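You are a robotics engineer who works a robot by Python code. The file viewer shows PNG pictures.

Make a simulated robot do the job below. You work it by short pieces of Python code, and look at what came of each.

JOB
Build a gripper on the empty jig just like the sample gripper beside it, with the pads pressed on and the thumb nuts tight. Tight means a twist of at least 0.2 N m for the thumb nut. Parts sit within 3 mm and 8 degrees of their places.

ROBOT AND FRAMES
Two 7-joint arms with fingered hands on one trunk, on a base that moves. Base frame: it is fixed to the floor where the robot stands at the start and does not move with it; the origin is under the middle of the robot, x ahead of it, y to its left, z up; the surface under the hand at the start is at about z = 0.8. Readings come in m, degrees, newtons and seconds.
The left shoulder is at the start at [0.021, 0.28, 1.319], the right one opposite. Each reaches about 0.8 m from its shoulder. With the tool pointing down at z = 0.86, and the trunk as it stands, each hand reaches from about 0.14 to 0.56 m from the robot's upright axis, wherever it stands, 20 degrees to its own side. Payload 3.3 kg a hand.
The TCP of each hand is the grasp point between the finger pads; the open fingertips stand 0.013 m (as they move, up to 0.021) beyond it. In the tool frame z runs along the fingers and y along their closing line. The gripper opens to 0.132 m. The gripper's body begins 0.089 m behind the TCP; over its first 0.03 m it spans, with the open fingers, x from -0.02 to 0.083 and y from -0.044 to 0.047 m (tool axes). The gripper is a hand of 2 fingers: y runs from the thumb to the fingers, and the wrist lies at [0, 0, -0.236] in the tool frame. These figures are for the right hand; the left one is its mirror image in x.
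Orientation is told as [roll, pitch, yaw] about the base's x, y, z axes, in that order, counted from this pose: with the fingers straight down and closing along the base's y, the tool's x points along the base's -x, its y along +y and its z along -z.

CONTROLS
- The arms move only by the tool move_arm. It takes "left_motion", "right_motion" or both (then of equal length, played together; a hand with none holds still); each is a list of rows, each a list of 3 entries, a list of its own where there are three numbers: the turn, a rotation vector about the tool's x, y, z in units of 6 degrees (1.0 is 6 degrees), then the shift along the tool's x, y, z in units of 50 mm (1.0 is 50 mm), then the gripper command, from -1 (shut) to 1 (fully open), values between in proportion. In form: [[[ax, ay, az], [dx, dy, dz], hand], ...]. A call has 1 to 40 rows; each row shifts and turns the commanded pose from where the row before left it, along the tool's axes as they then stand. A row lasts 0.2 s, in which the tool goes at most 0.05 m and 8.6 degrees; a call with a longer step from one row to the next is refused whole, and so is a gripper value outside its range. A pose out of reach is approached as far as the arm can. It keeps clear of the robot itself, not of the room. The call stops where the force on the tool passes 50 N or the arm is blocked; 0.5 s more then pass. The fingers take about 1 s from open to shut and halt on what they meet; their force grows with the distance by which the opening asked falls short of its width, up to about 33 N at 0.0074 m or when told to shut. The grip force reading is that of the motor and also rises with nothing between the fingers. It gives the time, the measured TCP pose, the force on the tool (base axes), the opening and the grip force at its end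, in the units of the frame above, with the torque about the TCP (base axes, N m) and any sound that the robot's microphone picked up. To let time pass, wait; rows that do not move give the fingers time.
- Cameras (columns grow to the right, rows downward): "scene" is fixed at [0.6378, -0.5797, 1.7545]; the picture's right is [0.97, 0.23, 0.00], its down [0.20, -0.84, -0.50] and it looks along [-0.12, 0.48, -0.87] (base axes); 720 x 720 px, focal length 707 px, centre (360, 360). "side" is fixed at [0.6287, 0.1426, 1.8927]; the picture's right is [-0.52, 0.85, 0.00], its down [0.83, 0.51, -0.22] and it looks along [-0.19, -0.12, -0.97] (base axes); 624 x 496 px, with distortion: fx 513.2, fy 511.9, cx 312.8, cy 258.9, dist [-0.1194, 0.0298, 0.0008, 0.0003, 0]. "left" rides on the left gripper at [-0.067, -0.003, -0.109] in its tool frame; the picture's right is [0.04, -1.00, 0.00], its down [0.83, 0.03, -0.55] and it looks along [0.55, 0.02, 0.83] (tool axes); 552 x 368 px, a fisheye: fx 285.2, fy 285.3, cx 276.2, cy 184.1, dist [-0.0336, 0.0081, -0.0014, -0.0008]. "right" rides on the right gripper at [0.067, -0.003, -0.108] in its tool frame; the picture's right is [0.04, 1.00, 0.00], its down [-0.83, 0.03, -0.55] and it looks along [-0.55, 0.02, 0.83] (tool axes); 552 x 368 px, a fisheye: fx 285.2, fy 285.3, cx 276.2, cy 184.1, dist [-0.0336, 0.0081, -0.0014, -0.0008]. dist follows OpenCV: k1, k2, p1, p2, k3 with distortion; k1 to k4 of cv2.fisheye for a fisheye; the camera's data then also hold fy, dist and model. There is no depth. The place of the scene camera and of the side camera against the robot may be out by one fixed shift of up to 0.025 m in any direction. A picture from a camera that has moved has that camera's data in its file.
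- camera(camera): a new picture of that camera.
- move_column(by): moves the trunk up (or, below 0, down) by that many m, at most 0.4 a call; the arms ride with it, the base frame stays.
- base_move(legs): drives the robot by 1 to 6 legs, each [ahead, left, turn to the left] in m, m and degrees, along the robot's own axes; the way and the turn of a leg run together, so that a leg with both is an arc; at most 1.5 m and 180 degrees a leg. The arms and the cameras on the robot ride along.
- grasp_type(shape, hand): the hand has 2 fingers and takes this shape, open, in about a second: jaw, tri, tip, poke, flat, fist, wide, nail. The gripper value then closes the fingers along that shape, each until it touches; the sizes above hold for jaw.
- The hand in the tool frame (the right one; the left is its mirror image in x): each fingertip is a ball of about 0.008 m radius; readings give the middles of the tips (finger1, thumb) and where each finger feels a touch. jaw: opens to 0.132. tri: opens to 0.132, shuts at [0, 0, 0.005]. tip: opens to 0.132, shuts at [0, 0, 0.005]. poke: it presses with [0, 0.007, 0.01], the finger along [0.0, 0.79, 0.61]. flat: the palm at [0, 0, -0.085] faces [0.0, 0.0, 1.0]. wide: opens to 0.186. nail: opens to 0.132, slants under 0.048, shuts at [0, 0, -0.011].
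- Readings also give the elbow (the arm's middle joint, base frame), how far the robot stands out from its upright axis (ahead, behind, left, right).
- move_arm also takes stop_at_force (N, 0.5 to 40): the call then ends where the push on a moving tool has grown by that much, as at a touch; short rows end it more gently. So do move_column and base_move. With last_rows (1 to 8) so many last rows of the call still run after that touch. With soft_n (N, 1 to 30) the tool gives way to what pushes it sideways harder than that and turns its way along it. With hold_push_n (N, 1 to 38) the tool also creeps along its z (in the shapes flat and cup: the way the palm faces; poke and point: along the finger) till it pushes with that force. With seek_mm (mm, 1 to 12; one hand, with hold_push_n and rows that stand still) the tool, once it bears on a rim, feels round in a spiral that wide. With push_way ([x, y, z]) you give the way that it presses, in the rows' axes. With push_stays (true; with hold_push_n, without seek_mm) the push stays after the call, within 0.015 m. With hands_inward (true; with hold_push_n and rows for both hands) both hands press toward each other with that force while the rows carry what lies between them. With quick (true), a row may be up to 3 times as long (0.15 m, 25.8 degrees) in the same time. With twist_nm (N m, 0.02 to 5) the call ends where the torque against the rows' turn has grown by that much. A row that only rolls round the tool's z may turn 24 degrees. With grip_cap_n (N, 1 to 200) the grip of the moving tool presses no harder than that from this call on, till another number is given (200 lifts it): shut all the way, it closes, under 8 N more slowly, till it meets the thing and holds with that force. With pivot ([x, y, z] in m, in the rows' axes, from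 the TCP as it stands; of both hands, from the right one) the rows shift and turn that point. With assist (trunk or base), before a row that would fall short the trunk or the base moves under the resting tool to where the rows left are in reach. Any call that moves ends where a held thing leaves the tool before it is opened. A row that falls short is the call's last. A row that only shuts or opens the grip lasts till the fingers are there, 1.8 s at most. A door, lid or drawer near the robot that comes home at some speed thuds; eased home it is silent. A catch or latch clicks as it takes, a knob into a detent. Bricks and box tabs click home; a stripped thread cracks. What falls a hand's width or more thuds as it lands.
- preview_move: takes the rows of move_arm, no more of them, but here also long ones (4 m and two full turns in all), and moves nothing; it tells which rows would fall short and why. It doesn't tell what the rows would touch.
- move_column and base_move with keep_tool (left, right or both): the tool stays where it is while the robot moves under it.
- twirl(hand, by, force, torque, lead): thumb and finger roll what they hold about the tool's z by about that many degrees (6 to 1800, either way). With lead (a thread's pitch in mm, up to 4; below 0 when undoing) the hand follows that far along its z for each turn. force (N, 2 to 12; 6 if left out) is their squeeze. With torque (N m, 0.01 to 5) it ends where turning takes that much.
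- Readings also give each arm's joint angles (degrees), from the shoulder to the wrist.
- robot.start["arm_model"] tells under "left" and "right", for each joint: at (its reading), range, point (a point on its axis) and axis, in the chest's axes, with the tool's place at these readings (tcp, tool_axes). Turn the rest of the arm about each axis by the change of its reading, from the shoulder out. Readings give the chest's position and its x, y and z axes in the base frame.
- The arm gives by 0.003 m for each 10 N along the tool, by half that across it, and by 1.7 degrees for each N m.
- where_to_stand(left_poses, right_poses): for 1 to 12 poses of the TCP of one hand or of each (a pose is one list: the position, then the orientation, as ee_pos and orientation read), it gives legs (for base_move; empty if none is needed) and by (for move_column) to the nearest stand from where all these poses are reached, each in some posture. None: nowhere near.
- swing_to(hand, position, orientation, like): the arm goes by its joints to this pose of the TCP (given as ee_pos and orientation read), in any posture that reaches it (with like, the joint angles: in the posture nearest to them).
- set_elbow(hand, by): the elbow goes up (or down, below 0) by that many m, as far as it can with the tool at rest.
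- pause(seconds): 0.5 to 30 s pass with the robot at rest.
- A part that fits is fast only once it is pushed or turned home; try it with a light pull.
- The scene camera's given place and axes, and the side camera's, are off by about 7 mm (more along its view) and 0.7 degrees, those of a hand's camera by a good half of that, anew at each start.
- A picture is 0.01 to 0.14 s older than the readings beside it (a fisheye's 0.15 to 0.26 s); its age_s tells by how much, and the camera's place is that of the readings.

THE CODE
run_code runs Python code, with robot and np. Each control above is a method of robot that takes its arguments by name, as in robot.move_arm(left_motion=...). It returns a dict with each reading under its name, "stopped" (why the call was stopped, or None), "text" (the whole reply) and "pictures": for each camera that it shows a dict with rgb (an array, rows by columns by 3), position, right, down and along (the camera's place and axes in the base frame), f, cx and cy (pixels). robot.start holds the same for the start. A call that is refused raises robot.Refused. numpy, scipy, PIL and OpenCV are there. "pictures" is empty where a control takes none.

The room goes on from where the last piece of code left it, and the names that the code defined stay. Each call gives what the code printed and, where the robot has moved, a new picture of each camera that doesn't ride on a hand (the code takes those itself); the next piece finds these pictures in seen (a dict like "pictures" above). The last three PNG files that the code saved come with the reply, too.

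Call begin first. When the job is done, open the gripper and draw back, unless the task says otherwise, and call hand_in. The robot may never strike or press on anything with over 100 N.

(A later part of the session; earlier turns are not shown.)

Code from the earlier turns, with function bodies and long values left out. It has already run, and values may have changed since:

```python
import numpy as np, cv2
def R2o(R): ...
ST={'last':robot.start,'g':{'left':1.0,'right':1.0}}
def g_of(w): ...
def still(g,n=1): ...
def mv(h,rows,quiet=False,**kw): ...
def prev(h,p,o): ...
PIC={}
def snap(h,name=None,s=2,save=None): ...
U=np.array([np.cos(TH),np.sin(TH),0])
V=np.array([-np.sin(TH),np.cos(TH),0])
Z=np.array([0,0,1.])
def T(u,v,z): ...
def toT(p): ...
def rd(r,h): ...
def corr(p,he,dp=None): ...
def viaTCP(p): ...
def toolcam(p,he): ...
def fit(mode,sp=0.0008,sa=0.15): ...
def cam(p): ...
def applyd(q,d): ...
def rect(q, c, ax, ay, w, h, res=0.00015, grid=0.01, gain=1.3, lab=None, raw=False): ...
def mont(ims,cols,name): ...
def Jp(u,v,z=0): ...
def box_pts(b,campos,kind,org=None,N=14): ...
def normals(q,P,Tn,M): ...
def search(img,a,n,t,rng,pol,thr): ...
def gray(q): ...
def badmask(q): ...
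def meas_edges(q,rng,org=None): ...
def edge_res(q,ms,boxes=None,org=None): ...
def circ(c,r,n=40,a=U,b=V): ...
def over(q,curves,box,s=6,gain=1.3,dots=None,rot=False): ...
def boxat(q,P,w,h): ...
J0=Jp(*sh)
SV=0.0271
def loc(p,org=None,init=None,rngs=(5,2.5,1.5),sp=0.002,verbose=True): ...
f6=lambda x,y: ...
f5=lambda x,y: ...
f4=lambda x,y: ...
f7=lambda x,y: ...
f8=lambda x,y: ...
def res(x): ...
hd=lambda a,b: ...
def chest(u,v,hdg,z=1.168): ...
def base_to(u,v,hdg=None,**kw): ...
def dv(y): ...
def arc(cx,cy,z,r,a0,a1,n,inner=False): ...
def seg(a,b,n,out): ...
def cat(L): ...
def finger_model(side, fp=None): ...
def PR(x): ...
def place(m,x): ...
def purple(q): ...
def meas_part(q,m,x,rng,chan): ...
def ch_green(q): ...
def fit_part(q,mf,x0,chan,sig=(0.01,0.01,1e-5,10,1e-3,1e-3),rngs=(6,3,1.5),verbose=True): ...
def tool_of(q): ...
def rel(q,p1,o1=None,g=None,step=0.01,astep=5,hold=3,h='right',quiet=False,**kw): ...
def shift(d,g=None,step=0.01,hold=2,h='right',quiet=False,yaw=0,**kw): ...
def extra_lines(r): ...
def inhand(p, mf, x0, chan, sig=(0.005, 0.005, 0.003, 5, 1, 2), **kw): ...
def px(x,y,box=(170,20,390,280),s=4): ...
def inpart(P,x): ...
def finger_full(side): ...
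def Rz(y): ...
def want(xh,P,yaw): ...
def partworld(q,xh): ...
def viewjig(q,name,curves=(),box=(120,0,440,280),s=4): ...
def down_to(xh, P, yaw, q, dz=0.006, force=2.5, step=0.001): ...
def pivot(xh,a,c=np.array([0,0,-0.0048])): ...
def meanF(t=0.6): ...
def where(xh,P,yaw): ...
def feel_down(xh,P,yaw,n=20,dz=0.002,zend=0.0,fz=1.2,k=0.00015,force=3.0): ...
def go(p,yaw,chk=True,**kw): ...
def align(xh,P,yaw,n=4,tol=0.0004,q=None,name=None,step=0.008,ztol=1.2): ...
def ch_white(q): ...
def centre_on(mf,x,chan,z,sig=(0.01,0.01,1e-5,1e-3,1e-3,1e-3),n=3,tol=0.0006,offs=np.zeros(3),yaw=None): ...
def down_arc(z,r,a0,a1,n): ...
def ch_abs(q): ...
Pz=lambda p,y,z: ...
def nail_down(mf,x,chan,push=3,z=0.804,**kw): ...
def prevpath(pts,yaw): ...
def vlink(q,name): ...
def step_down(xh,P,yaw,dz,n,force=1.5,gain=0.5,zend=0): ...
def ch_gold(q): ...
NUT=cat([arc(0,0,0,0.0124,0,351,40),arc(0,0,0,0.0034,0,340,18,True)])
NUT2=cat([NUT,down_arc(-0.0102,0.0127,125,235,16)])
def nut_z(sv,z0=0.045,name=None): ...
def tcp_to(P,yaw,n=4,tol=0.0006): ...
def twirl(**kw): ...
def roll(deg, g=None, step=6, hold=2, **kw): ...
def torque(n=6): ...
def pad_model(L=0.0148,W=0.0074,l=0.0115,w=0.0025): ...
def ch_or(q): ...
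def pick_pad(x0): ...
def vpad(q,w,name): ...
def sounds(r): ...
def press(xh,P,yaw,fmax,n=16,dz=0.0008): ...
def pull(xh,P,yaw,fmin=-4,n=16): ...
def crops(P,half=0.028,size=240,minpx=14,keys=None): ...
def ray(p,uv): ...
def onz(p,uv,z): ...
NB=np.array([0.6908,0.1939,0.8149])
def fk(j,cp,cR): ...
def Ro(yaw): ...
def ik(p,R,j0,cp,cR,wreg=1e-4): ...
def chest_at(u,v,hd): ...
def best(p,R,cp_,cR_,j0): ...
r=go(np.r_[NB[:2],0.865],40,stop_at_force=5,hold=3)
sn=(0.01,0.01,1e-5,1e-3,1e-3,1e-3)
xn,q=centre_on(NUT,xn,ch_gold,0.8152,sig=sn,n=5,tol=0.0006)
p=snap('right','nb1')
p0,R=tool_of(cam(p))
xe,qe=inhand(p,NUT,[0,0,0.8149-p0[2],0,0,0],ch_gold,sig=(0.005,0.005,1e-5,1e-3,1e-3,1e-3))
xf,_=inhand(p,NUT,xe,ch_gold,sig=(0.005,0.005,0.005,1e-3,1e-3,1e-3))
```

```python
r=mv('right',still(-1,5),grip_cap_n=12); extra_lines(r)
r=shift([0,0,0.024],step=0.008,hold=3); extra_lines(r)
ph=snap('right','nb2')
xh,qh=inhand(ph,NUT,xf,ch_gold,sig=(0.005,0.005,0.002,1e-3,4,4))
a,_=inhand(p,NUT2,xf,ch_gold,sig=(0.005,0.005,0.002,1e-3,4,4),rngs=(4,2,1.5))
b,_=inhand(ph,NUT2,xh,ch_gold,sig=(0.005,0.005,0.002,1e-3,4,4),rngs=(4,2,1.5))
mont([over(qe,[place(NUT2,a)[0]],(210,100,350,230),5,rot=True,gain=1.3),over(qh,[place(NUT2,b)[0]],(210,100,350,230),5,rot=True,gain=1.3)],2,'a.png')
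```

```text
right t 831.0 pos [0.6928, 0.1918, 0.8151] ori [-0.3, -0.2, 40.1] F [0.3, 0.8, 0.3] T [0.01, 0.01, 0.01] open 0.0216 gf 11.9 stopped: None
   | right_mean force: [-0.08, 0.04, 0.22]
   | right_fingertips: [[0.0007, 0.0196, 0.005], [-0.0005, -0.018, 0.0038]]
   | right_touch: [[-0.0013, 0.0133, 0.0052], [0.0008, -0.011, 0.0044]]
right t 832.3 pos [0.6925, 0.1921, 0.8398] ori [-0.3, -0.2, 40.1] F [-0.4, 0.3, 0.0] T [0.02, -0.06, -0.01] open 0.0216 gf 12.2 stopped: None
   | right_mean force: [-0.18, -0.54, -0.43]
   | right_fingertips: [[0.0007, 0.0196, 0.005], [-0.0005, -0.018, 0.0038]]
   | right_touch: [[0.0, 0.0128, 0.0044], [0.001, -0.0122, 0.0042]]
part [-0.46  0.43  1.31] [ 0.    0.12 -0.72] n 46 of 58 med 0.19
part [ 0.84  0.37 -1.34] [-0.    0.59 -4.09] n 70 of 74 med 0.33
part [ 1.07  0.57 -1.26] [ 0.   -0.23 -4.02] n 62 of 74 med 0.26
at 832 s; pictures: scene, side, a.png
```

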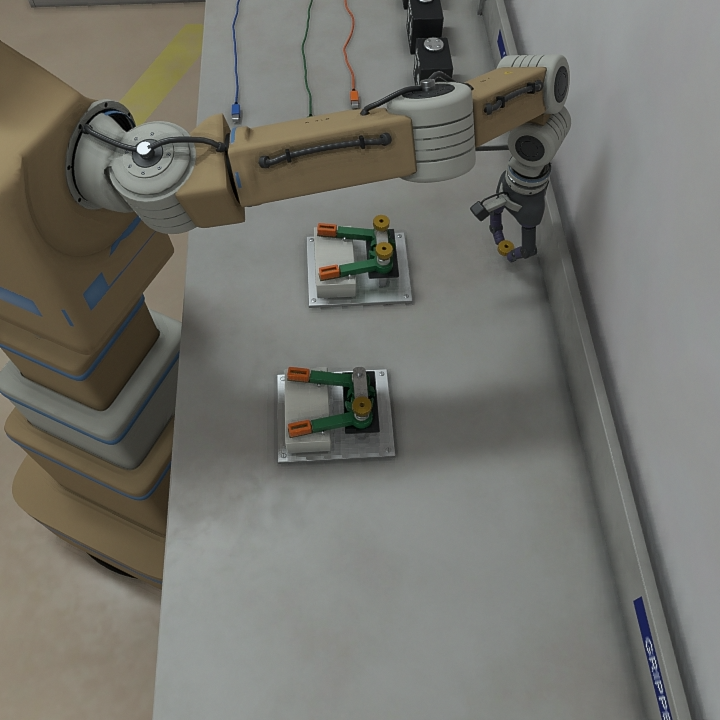

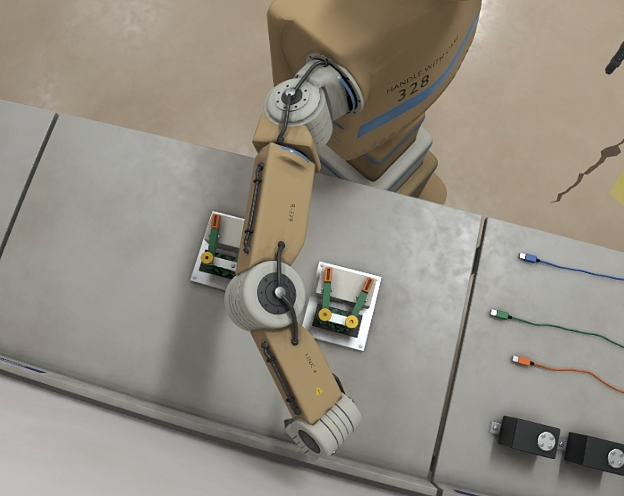

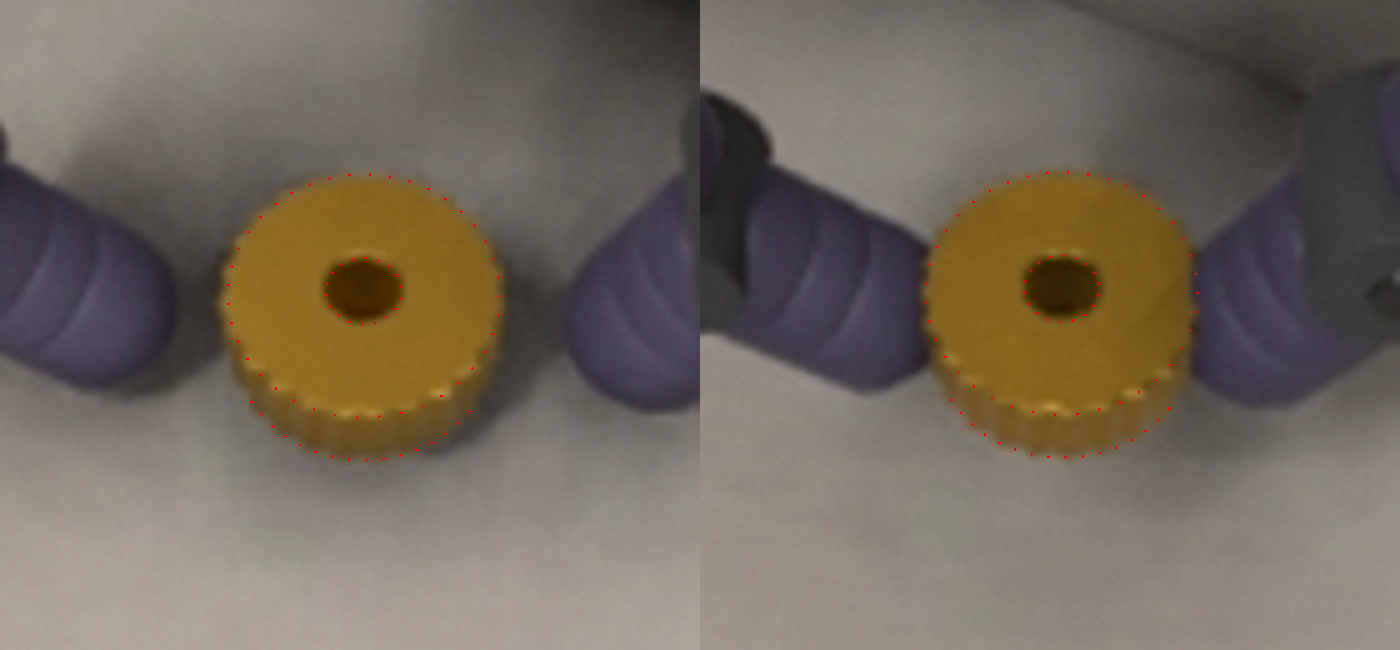

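```python
xh=np.array([0.0002,0.0005,0.0002,0,0,0]); b_nut=b.copy()
r=go(T(0.68,-0.01,0.925),50,step=0.015)
r=go(T(0.58,0.05,0.945),100,step=0.02)
r=go(T(0.46,0.12,0.945),150,step=0.02)
r=base_to(0.0,-0.275)
r=base_to(0.0,-0.275,40,stop_at_force=10)
print(r['right_ee_pos'],toT(r['right_ee_pos']),r['right_orientation'],r['right_opening'],r['right_joint angles'])
print(toT(Jp(0,SV,0)))
ph=snap('right'); b2,_=inhand(ph,NUT2,b_nut,ch_gold,sig=(0.005,0.005,0.002,1e-3,4,4),rngs=(4,2,1.5))
```

```text
right t 834.5 pos [0.6525, 0.1896, 0.9225] ori [0.2, -0.1, 49.5] F [0.1, 0.3, 0.1] T [-0.03, 0.01, 0.01] open 0.0216 gf 11.3 stopped: None
   joints [126.2, 63.1, -132.0, 69.7, -85.0, 17.7, 30.8]
right t 836.5 pos [0.5395, 0.2151, 0.947] ori [-0.1, 0.1, 100.2] F [-0.8, 0.0, 0.5] T [-0.03, 0.01, -0.01] open 0.0216 gf 12.4 stopped: None
   joints [135.2, 57.8, -134.3, 98.0, -81.2, 20.1, 11.6]
right t 839.3 pos [0.4064, 0.2505, 0.9441] ori [0.2, -0.3, 149.7] F [0.7, 0.4, 0.0] T [-0.01, -0.02, 0.04] open 0.0216 gf 11.8 stopped: None
   joints [129.3, 42.5, -126.1, 110.5, -71.7, 22.0, -8.2]
base [ 0.0021 -0.2649] 78.9 stopped None
base [ 0.0068 -0.2814] 40.0 stopped None
[0.5812, -0.2752, 0.9442] [ 0.4753 -0.4331  0.9442] [0.1, -0.3, 111.3] 0.0215 [129.4, 42.6, -126.1, 110.9, -71.7, 21.7, -8.1]
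[ 0.4644 -0.2544  0.8445]
part [ 1.4   1.59 -1.13] [ 0.   -1.95 -2.6 ] n 62 of 74 med 0.21
at 848 s; pictures: scene, side
```

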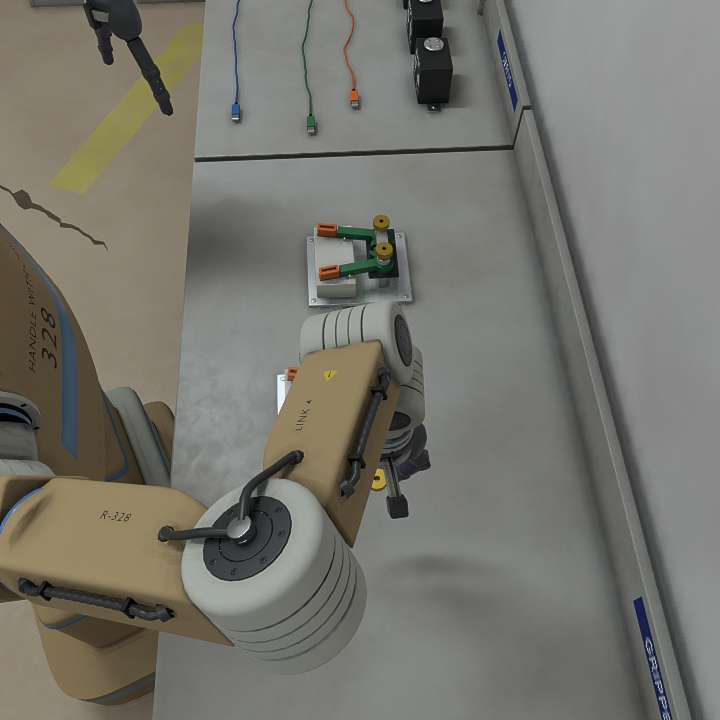

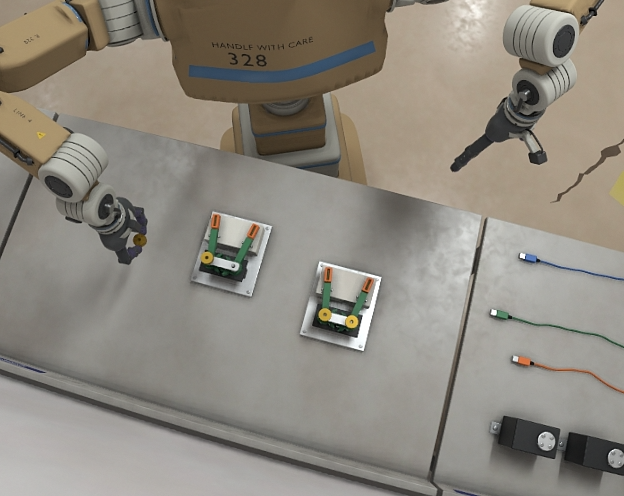

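```python
p=PIC['nb0']; q=cam(p); p0,R=tool_of(q)
def toolpt(uv,xt):
    pp=dict(p); pp.update({k:q[k] for k in('position','right','down','along')})
    d=R.T@ray(pp,uv); o=R.T@(q['position']-p0); return o+d*(xt-o[0])/d[0]
for nm,(a_,b_),xt in [('pinL',(230,377),0.009),('pinR',(781,384),0.009),('pinL',(230,377),0.011),('tipL',(362,395),0),('tipR',(688,408),0),('pin2L',(85,232),0.011),('pin2R',(985,260),0.011),('rimL out',(181,370),0.009),('rimR out',(835,385),0.009)]:
    print(nm,(toolpt((450-a_/3,300-b_/3),xt)*1000).round(1))
for k in ('n1','n2','n3'):
    p0_,R_=tool_of(cam(PIC[k])); print(k,toT(p0_-J0).round(4),R2o(R_).round(1))
```

```text
pinL [  9.   39.6 -14.3]
pinR [  9.  -34.3 -17.8]
pinL [ 11.   38.1 -17.7]
tipL [ 0.  25.2  4.7]
tipR [  0. -26.   5.]
pin2L [ 11.   47.2 -47.2]
pin2R [ 11.  -50.3 -47.5]
rimL out [  9.   46.8 -15.5]
rimR out [  9.  -41.9 -17.9]
n1 [ 0.1422  0.0321 -0.0299] [  0.3   0.2 106.9]
n2 [ 0.1419  0.0333 -0.0062] [  0.3   0.2 106.8]
n3 [-0.0012 -0.0277  0.0665] [ -0.    0.  107.4]
at 848 s; pictures: none, as the robot has not moved
```

```python
r=go(Jp(0,SV,0.1),107,step=0.02)
r=go(Jp(0,SV,0.0700),107,step=0.01,hold=4)
ph=snap('right','nb3')
q=loc(ph,rngs=(10,5,2.5,1.5),sp=0.006); ST['d']=q['d']
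x1,qh=inhand(ph,NUT,[0,0.001,0.0002,0,0,0],ch_gold,sig=(0.005,0.005,1e-5,1e-3,1e-3,1e-3))
x2,qh=inhand(ph,NUT,[0,0.001,0.0002,0,0,0],ch_gold,sig=(0.005,0.005,0.003,1e-3,4,4))
b2,_=inhand(ph,NUT2,b_nut,ch_gold,sig=(0.005,0.005,0.002,1e-3,4,4),rngs=(4,2,1.5))
viewjig(q,'a.png',box=(60,0,500,300),s=3)
over(qh,[place(NUT2,b2)[0]],(210,80,350,230),6,rot=True,gain=1.1).save('b.png')
```

```text
right t 850.7 pos [0.5168, -0.1075, 0.9446] ori [-0.2, -0.2, 107.0] F [-0.2, 0.3, -0.8] T [-0.01, -0.01, -0.02] open 0.0215 gf 12.1 stopped: None
   joints [119.8, 10.8, -118.1, 86.6, -69.0, 28.2, 7.3]
right t 852.5 pos [0.5188, -0.1078, 0.9146] ori [0.0, 0.0, 107.0] F [0.8, 0.5, -0.2] T [0.0, 0.0, 0.01] open 0.0209 gf 11.5 stopped: None
   joints [116.1, 10.9, -119.0, 86.6, -67.1, 24.8, 7.7]
loc d mm [ 0.25 -0.17  0.06] deg [-0.01 -0.05 -0.15] n 70 inl 69 med 0.14
part [0.33 0.58 0.2 ] [ 0. -0. -0.] n 46 of 58 med 0.13
part [0.19 0.59 0.43] [ 0.   -0.87  0.11] n 46 of 58 med 0.12
part [ 1.6   0.69 -1.95] [-0.   -0.63 -3.05] n 61 of 74 med 0.22
at 853 s; pictures: scene, side, a.png, b.png
```

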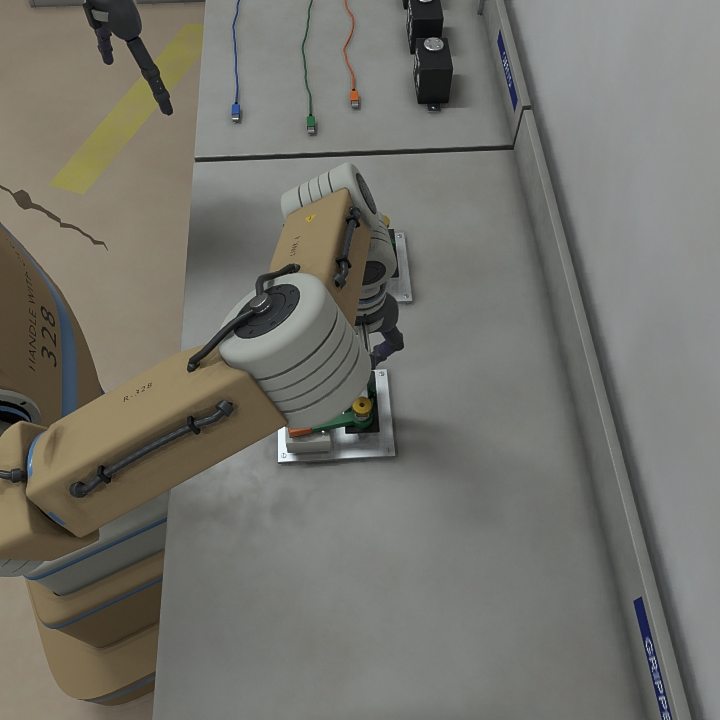

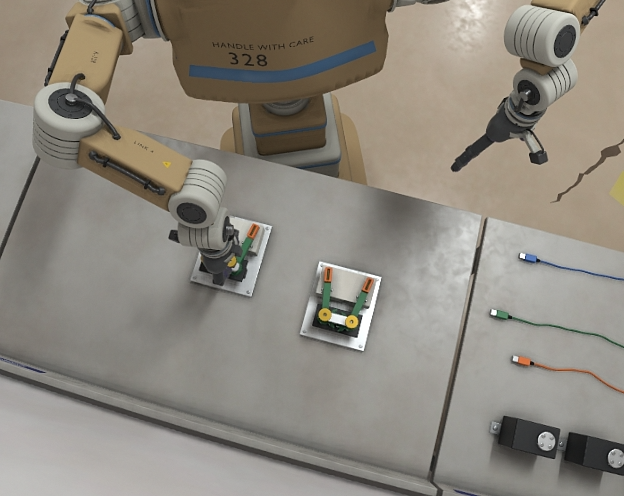

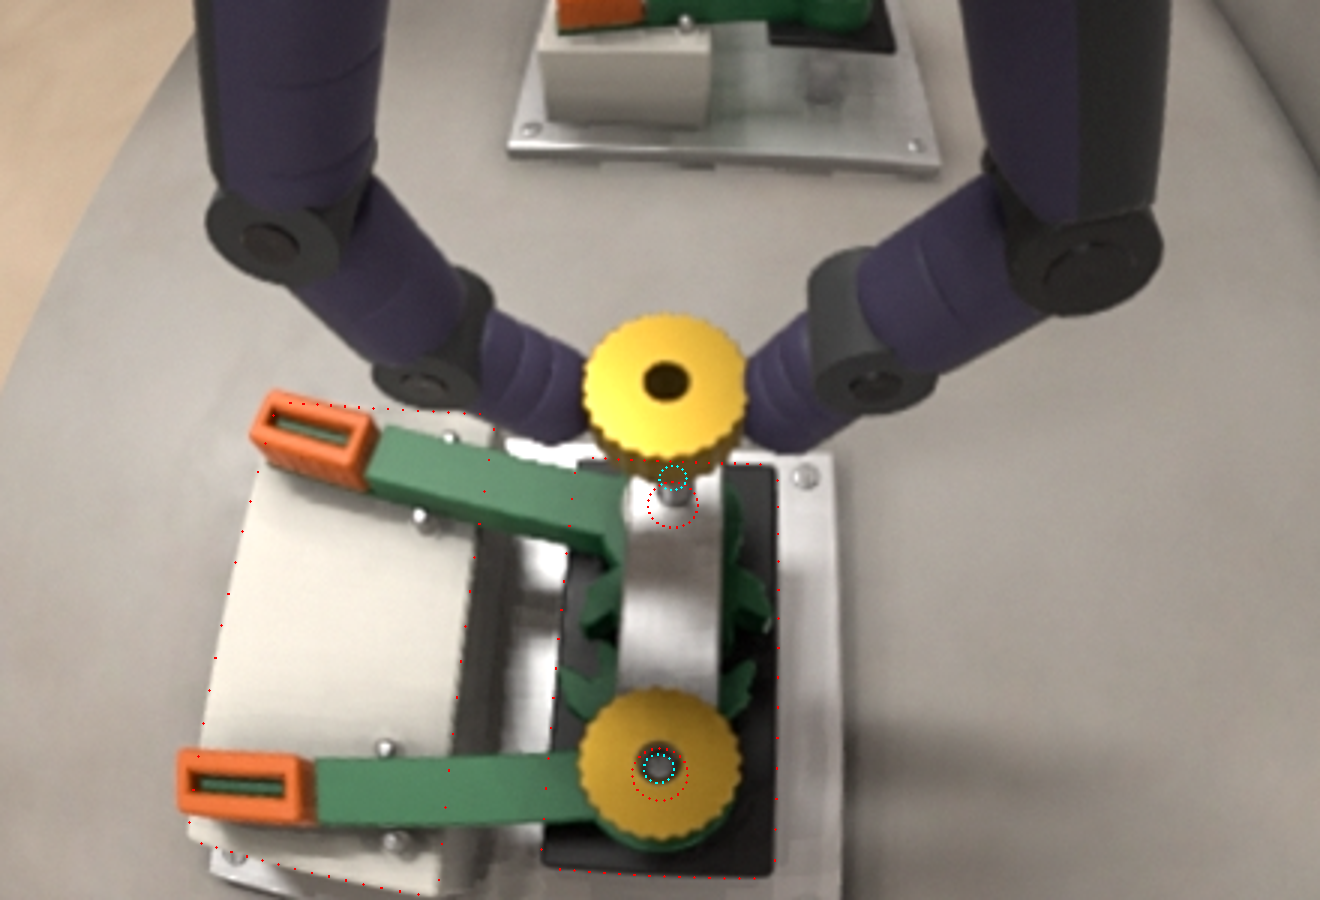

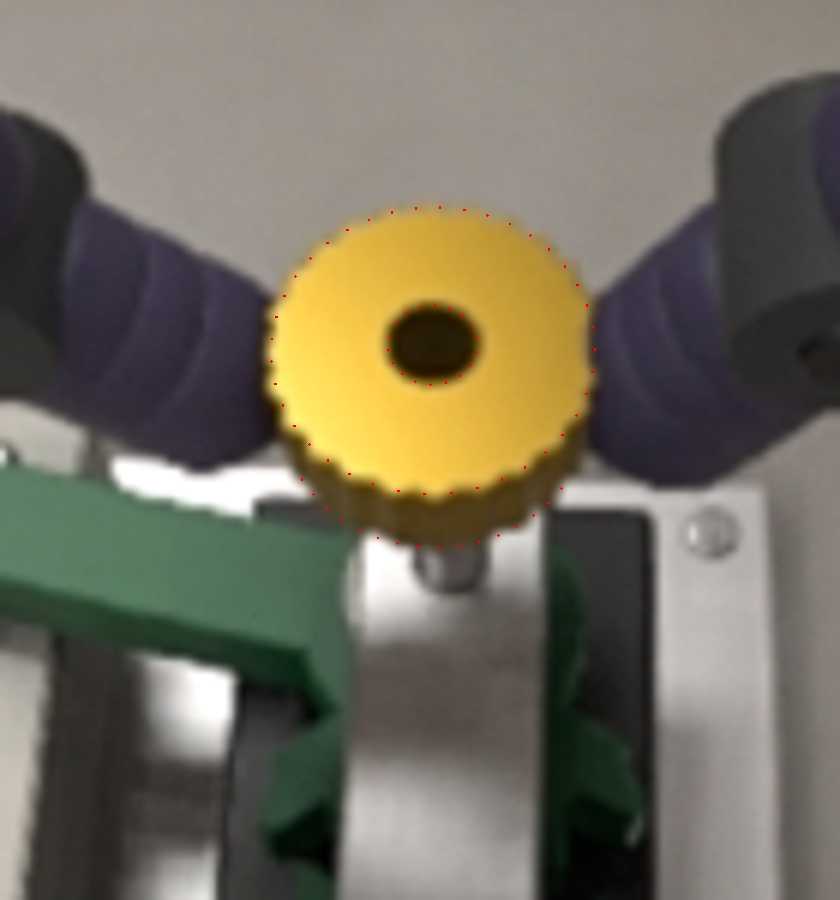

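```python
xh=np.array([0.0003,0.0006,0.0002,0,0,0])
q=align(xh,Jp(0,SV,0.0545),107,n=4,tol=0.0004)
q,e,F=step_down(xh,Jp(0,SV,0.0435),107,0.001,12,zend=2.5)
x2,qh=inhand(q,NUT,xh,ch_gold,sig=(0.005,0.005,0.003,1e-3,4,4))
viewjig(q,'a.png',box=(160,0,400,260),s=4)
```

```text
err u,v,z mm [-0.88 -0.61 15.64] yaw,roll,pitch -0.11 [-0.1  -0.03]
   err u,v,z mm [-0.3 -0.1 -0.5] yaw,roll,pitch -0.17 [-0.02  0.08]
   [0.23 0.83 9.87] -0.14 F [ 0.3  0.5 -0.6] open 0.0209
   [0.28 0.06 9.15] -0.19 F [-0.1  0.  -0.5] open 0.0209
   [1.12 0.49 8.74] -0.18 F [-0.1  0.3 -0.3] open 0.0209
   [ 0.45 -0.55  6.96] -0.19 F [ 0.1 -0.3 -0.4] open 0.0209
   [ 0.77 -1.04  5.67] -0.18 F [-1.  -0.  -0.4] open 0.0209
   [-0.13  0.48  4.9 ] -0.19 F [-0.  -0.7 -0.1] open 0.021
right t 864.0 pos [0.5202, -0.1076, 0.8933] ori [0.1, 0.1, 107.0] F [-1.1, -2.2, -1.3] T [-0.01, 0.03, 0.02] open 0.021 gf 11.7 stopped: stopped in row 3 (right hand): the force on the tool changed by as much as was asked; the commanded pose now lies on the row's line, as far along as the tool got
   [0.14 0.62 4.71] -0.17 F [-2.  -1.  -0.3] open 0.021
part [0.03 0.06 0.67] [-0.    0.78  2.93] n 47 of 58 med 0.13
at 865 s; pictures: scene, side, a.png
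```

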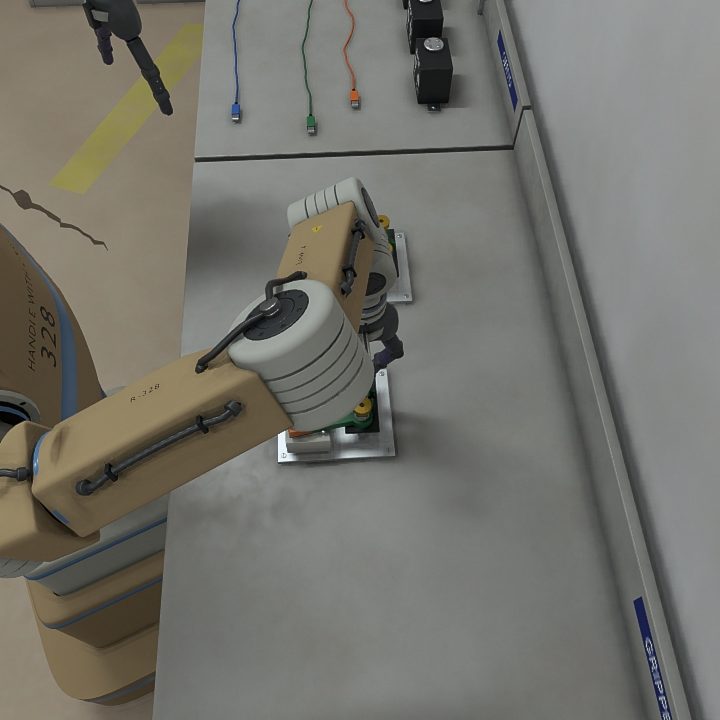

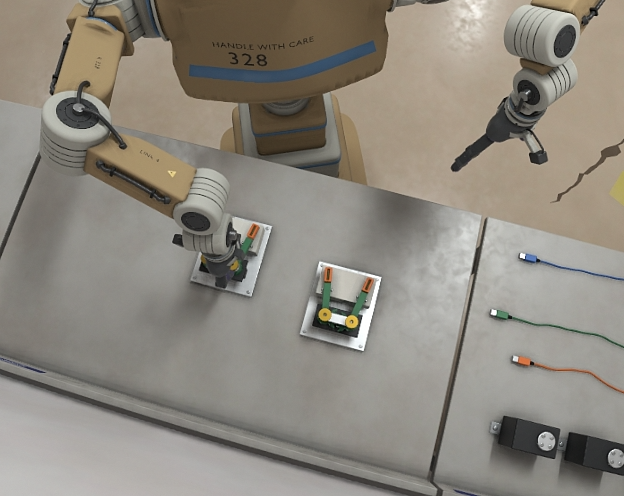

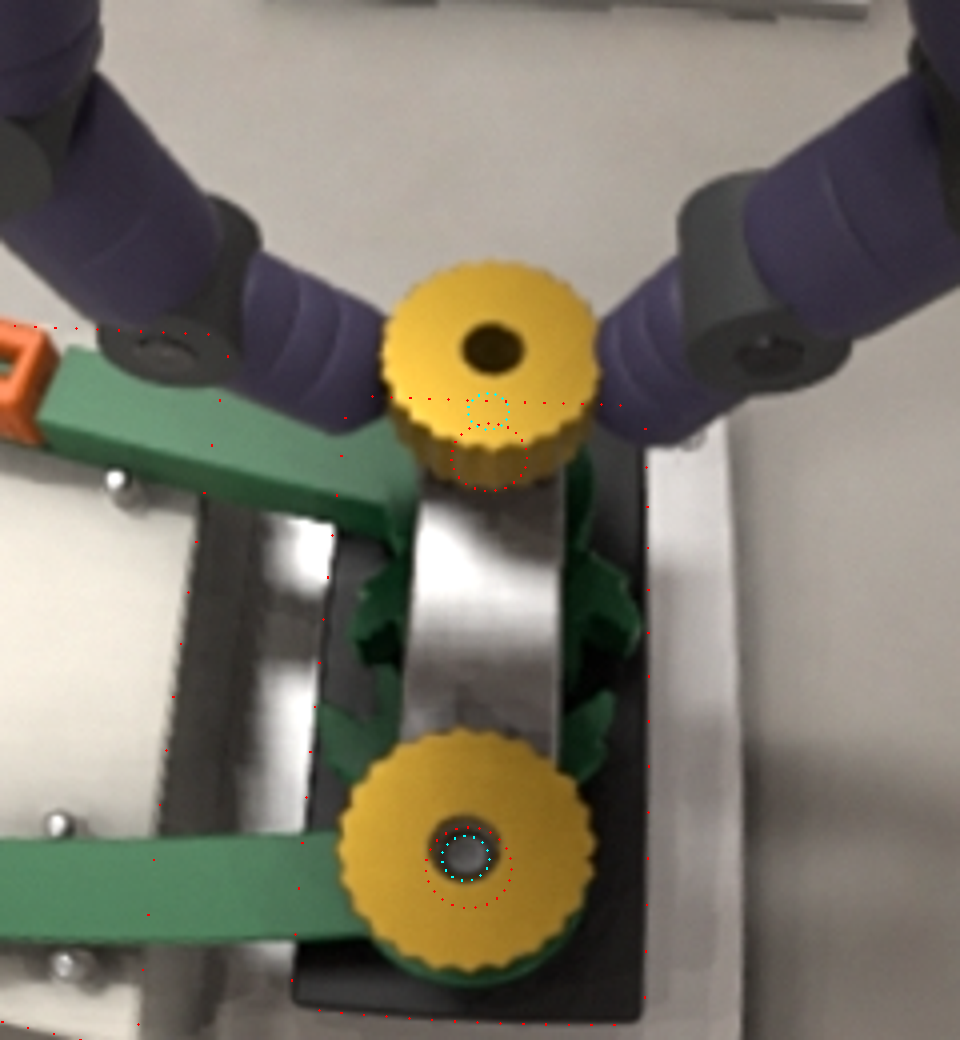

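```python
q,e,F=feel_down(xh,Jp(0,SV,0.0435),107,n=5,dz=0.0007,zend=2.0,fz=1.0)
x2,qh=inhand(q,NUT,xh,ch_gold,sig=(0.005,0.005,0.003,1e-3,4,4))
q,wn=nut_z(SV,0.047)
```

```text
[0.16 0.62 4.68] -0.16 F [-2.2 -2.1 -0.2] T [-0.01, 0.02, -0.07]
   [-0.09  0.19  3.21] -0.13 F [-3.1 -0.8 -1.1] T [-0.01, 0.02, 0.0]
   [-0.24  0.35  3.13] -0.16 F [ 0.1 -1.2  0.2] T [0.0, -0.05, 0.0]
   [-0.42  0.4   2.68] -0.15 F [ 0.7 -1.8  2.2] T [0.0, -0.04, -0.01]
part [ 0.02 -0.03  0.8 ] [0.   0.39 0.25] n 47 of 58 med 0.13
nut top [ 0.18  0.06 46.86] tcp [ 0.18  0.09 45.99] ori [ -0.1   0.2 106.8]
at 870 s; pictures: scene, side
```

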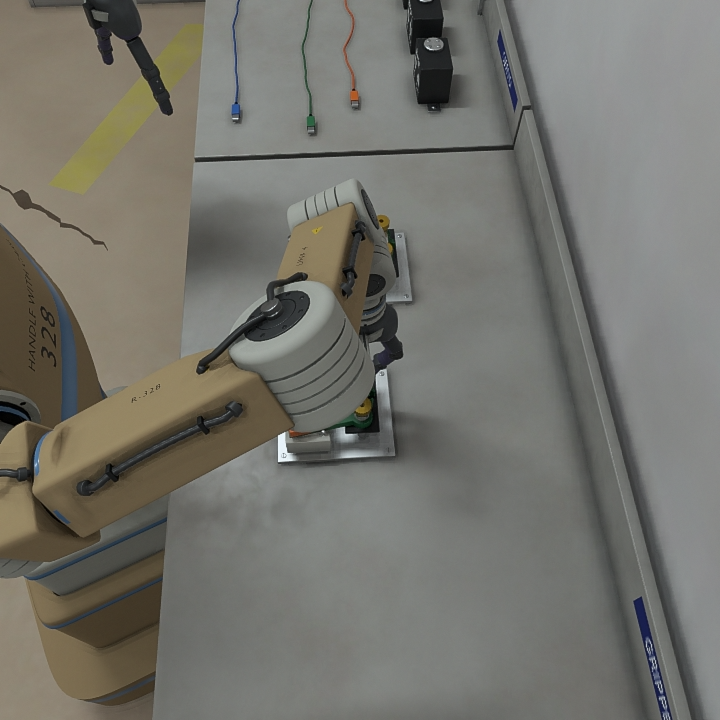

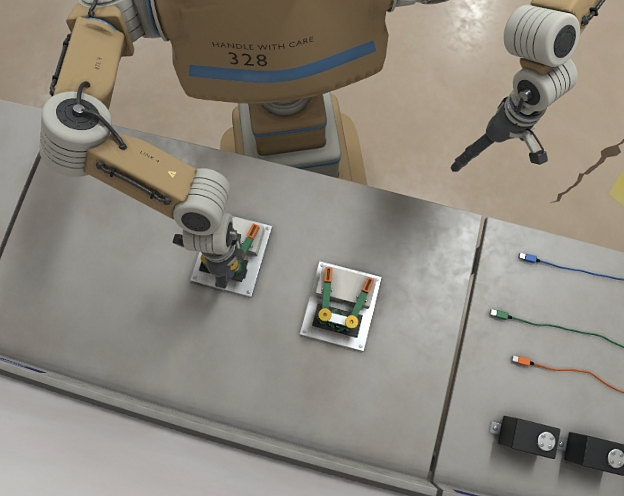

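```python
r=twirl(by=360,force=6,torque=0.1,lead=1.0)
q,wn=nut_z(SV,0.046)
viewjig(q,'a.png',box=(160,0,400,260),s=4)
```

```text
right t 896.5 pos [0.5189, -0.1078, 0.8893] ori [-0.4, 0.2, 107.0] F [0.7, -0.2, -0.2] T [0.02, -0.02, 0.03] open 0.0286 gf 0.2 stopped: None
   | right_mean force: [0.35, -0.23, 0.18]
   | right_fingertips: [[0.0005, 0.0224, 0.0053], [-0.0002, -0.0232, 0.0048]]
   | fingers rolled: 360.0
   | strokes: 4
   joints [108.2, 12.0, -112.1, 84.2, -73.2, 17.2, 4.6]
nut top [ 0.26  0.   45.84] tcp [-0.14 -0.15 44.62] ori [ -0.4   0.2 106.9]
at 897 s; pictures: scene, side, a.png
```

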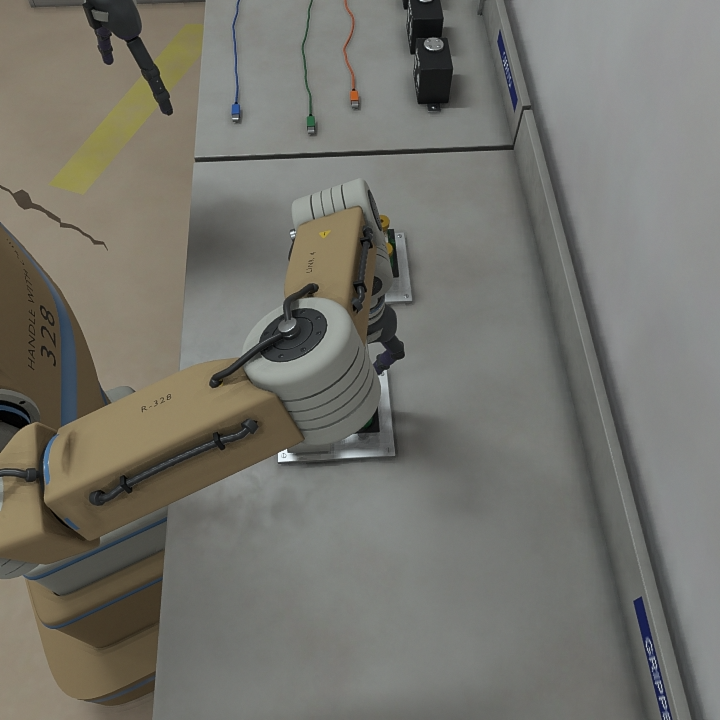

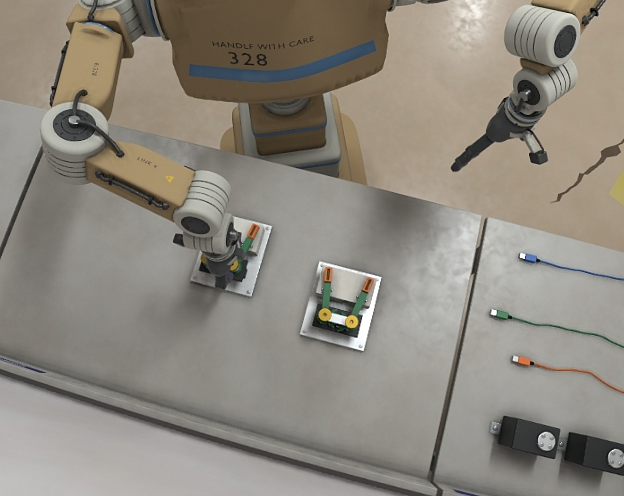

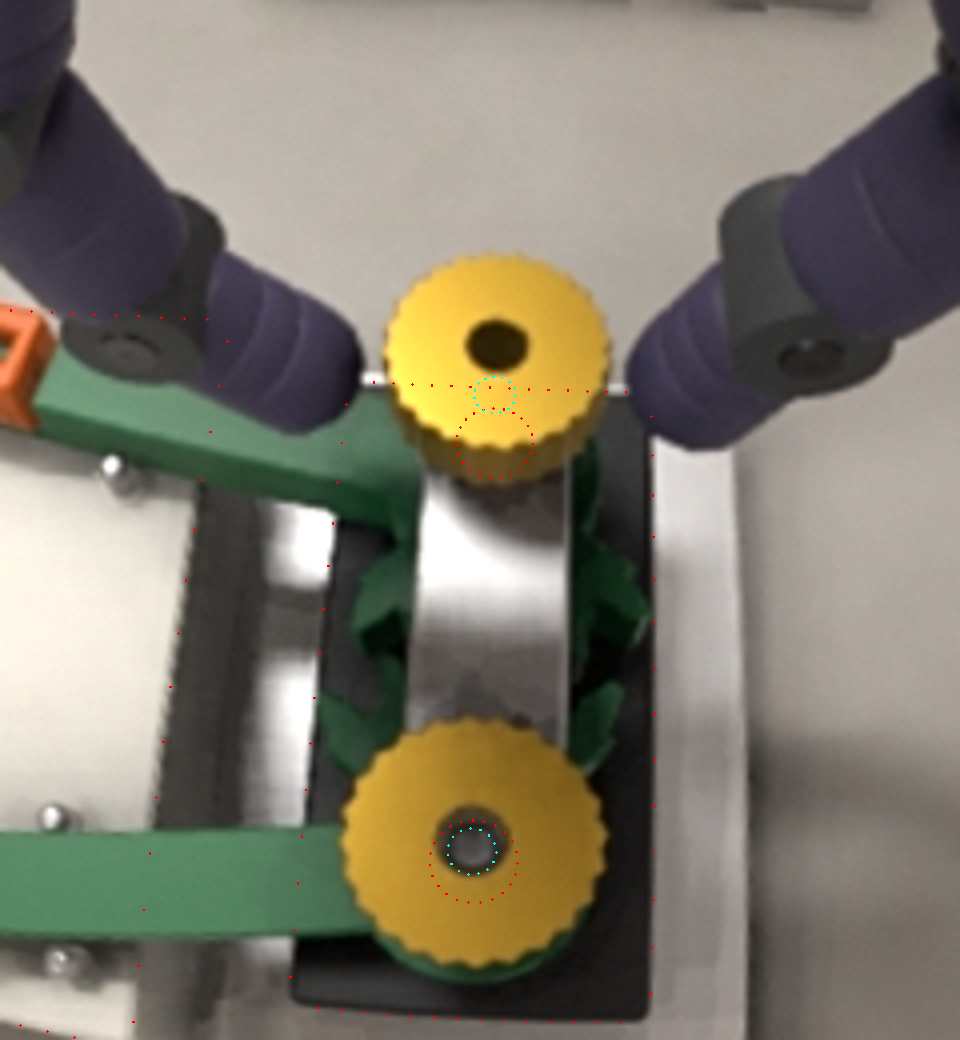

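```python
r=twirl(by=720,force=6,torque=0.1,lead=1.0)
q,wn=nut_z(SV,0.044)
if not r['stopped'] and r.get('fingers rolled',0)>700:
    r=twirl(by=720,force=6,torque=0.1,lead=1.0)
    q,wn=nut_z(SV,0.043)
viewjig(q,'a.png',box=(160,0,400,260),s=4)
```

```text
right t 943.7 pos [0.5199, -0.1078, 0.8871] ori [-0.4, 0.2, 106.2] F [-0.7, 0.3, 0.1] T [0.02, 0.0, 0.0] open 0.0286 gf 0.1 stopped: None
   | right_mean force: [0.11, 0.21, -0.44]
   | right_fingertips: [[-0.0003, 0.0218, 0.0054], [-0.0002, -0.0232, 0.0048]]
   | fingers rolled: 720.0
   | strokes: 6
   joints [107.4, 12.2, -111.4, 83.9, -73.7, 16.3, 5.0]
nut top [ 0.16 -0.03 43.99] tcp [ 0.51 -0.35 42.57] ori [ -0.6   0.2 106. ]
right t 1000.0 pos [0.5214, -0.1114, 0.8872] ori [0.6, -0.7, -121.0] F [0.2, 0.1, -0.4] T [0.0, 0.02, -0.01] open 0.0305 gf 0.1 stopped: the twist at the wrist rose to the torque asked for
   | right_mean force: [-0.11, -0.5, 0.41]
   | right_fingertips: [[0.0, 0.0246, 0.0059], [-0.0004, -0.0253, 0.0045]]
   | right_touch: [-, [0.0015, -0.0177, 0.0046]]
   | fingers rolled: 449.0
   | strokes: 8
   | stopped: the twist at the wrist rose to the torque asked for
   joints [120.0, 5.8, -135.3, 89.2, -48.9, 28.7, -116.5]
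nut top [ 0.05 -0.07 43.77] tcp [ 1.21 -4.83 42.7 ] ori [   0.5   -0.8 -121.1]
at 1000 s; pictures: scene, side, a.png
```

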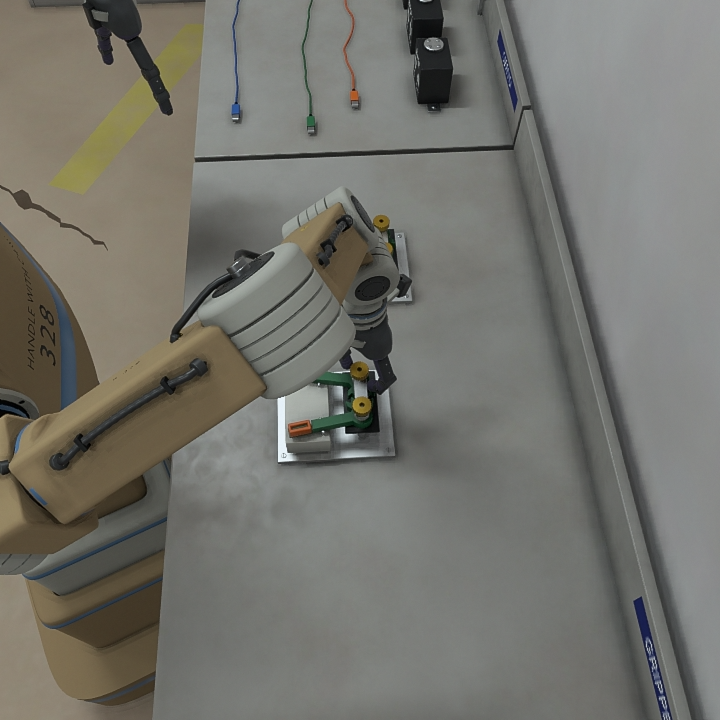

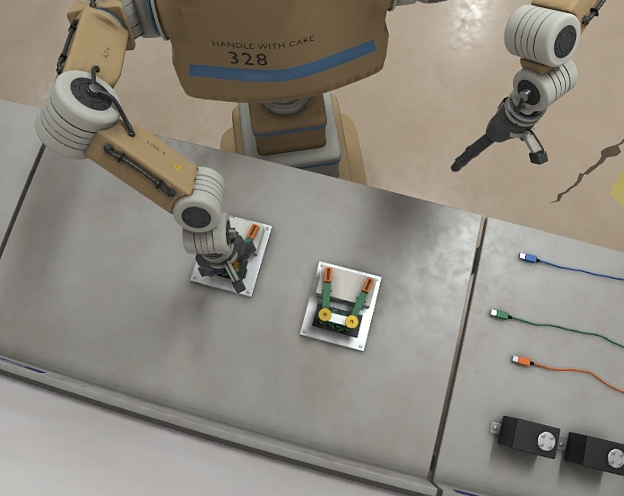

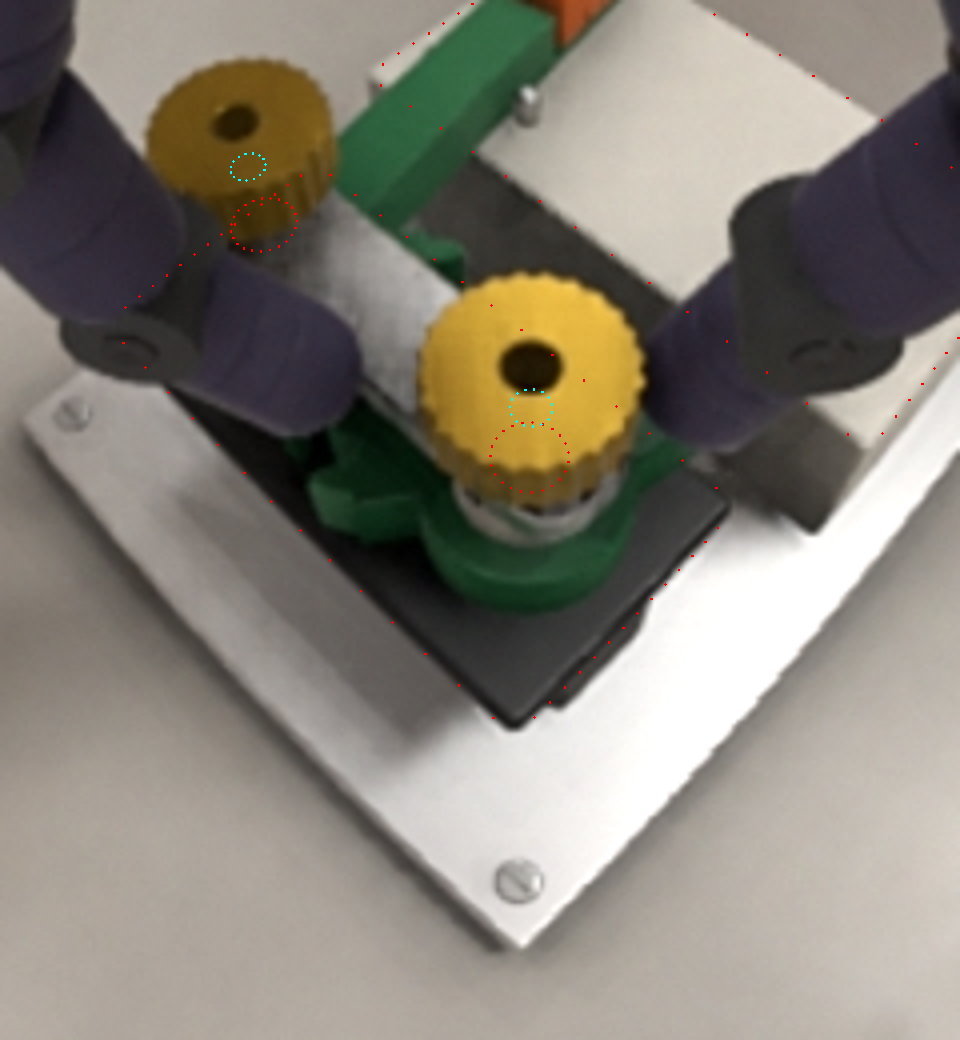

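```python
r=mv('right',still(g_of(0.042),4),quiet=True)
r=shift(-0.0012*U+0.0045*V+0.001*Z,step=0.002,hold=2,quiet=True)
r=go(Jp(0,SV,0.066),239,step=0.008)
r=go(Jp(0,SV,0.066),135,hold=2)
r=mv('right',still(g_of(0.036),4),quiet=True)
q=tcp_to(Jp(0,SV,0.055),135,n=1)
q=tcp_to(Jp(0,SV,0.0435),135,n=5,tol=0.0005)
q,wn=nut_z(SV,0.043)
viewjig(q,'a.png',box=(160,0,400,260),s=4)
```

```text
right t 1003.3 pos [0.5172, -0.1081, 0.9098] ori [0.0, -0.1, -121.1] F [-1.1, -1.0, 0.0] T [-0.03, 0.03, 0.02] open 0.0415 gf 0.0 stopped: None
   joints [118.6, 8.9, -126.0, 88.3, -59.1, 27.2, -120.4]
right t 1006.9 pos [0.5174, -0.1065, 0.9106] ori [0.1, -0.2, 134.9] F [0.0, 0.0, -0.2] T [0.02, 0.01, -0.03] open 0.0415 gf 0.1 stopped: None
   joints [113.7, 11.6, -116.3, 85.8, -69.5, 22.8, -21.5]
   err u,v,z mm [-0.49  0.09 11.02] yaw,roll,pitch -0.22 [-0.01 -0.37]
   err u,v,z mm [-0.73  0.45 -0.16] yaw,roll,pitch -0.15 [-0.04 -0.32]
   err u,v,z mm [-0.71  0.45 11.35] yaw,roll,pitch -0.15 [-0.04 -0.32]
   err u,v,z mm [-1.34  0.03 -0.62] yaw,roll,pitch -0.17 [-0.08 -0.36]
   err u,v,z mm [ 0.01 -0.29  0.11] yaw,roll,pitch -0.15 [-0.05 -0.34]
nut top [ 0.15 -0.06 43.48] tcp [ 0.01 -0.28 43.59] ori [ -0.   -0.3 134.9]
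at 1012 s; pictures: scene, side, a.png
```

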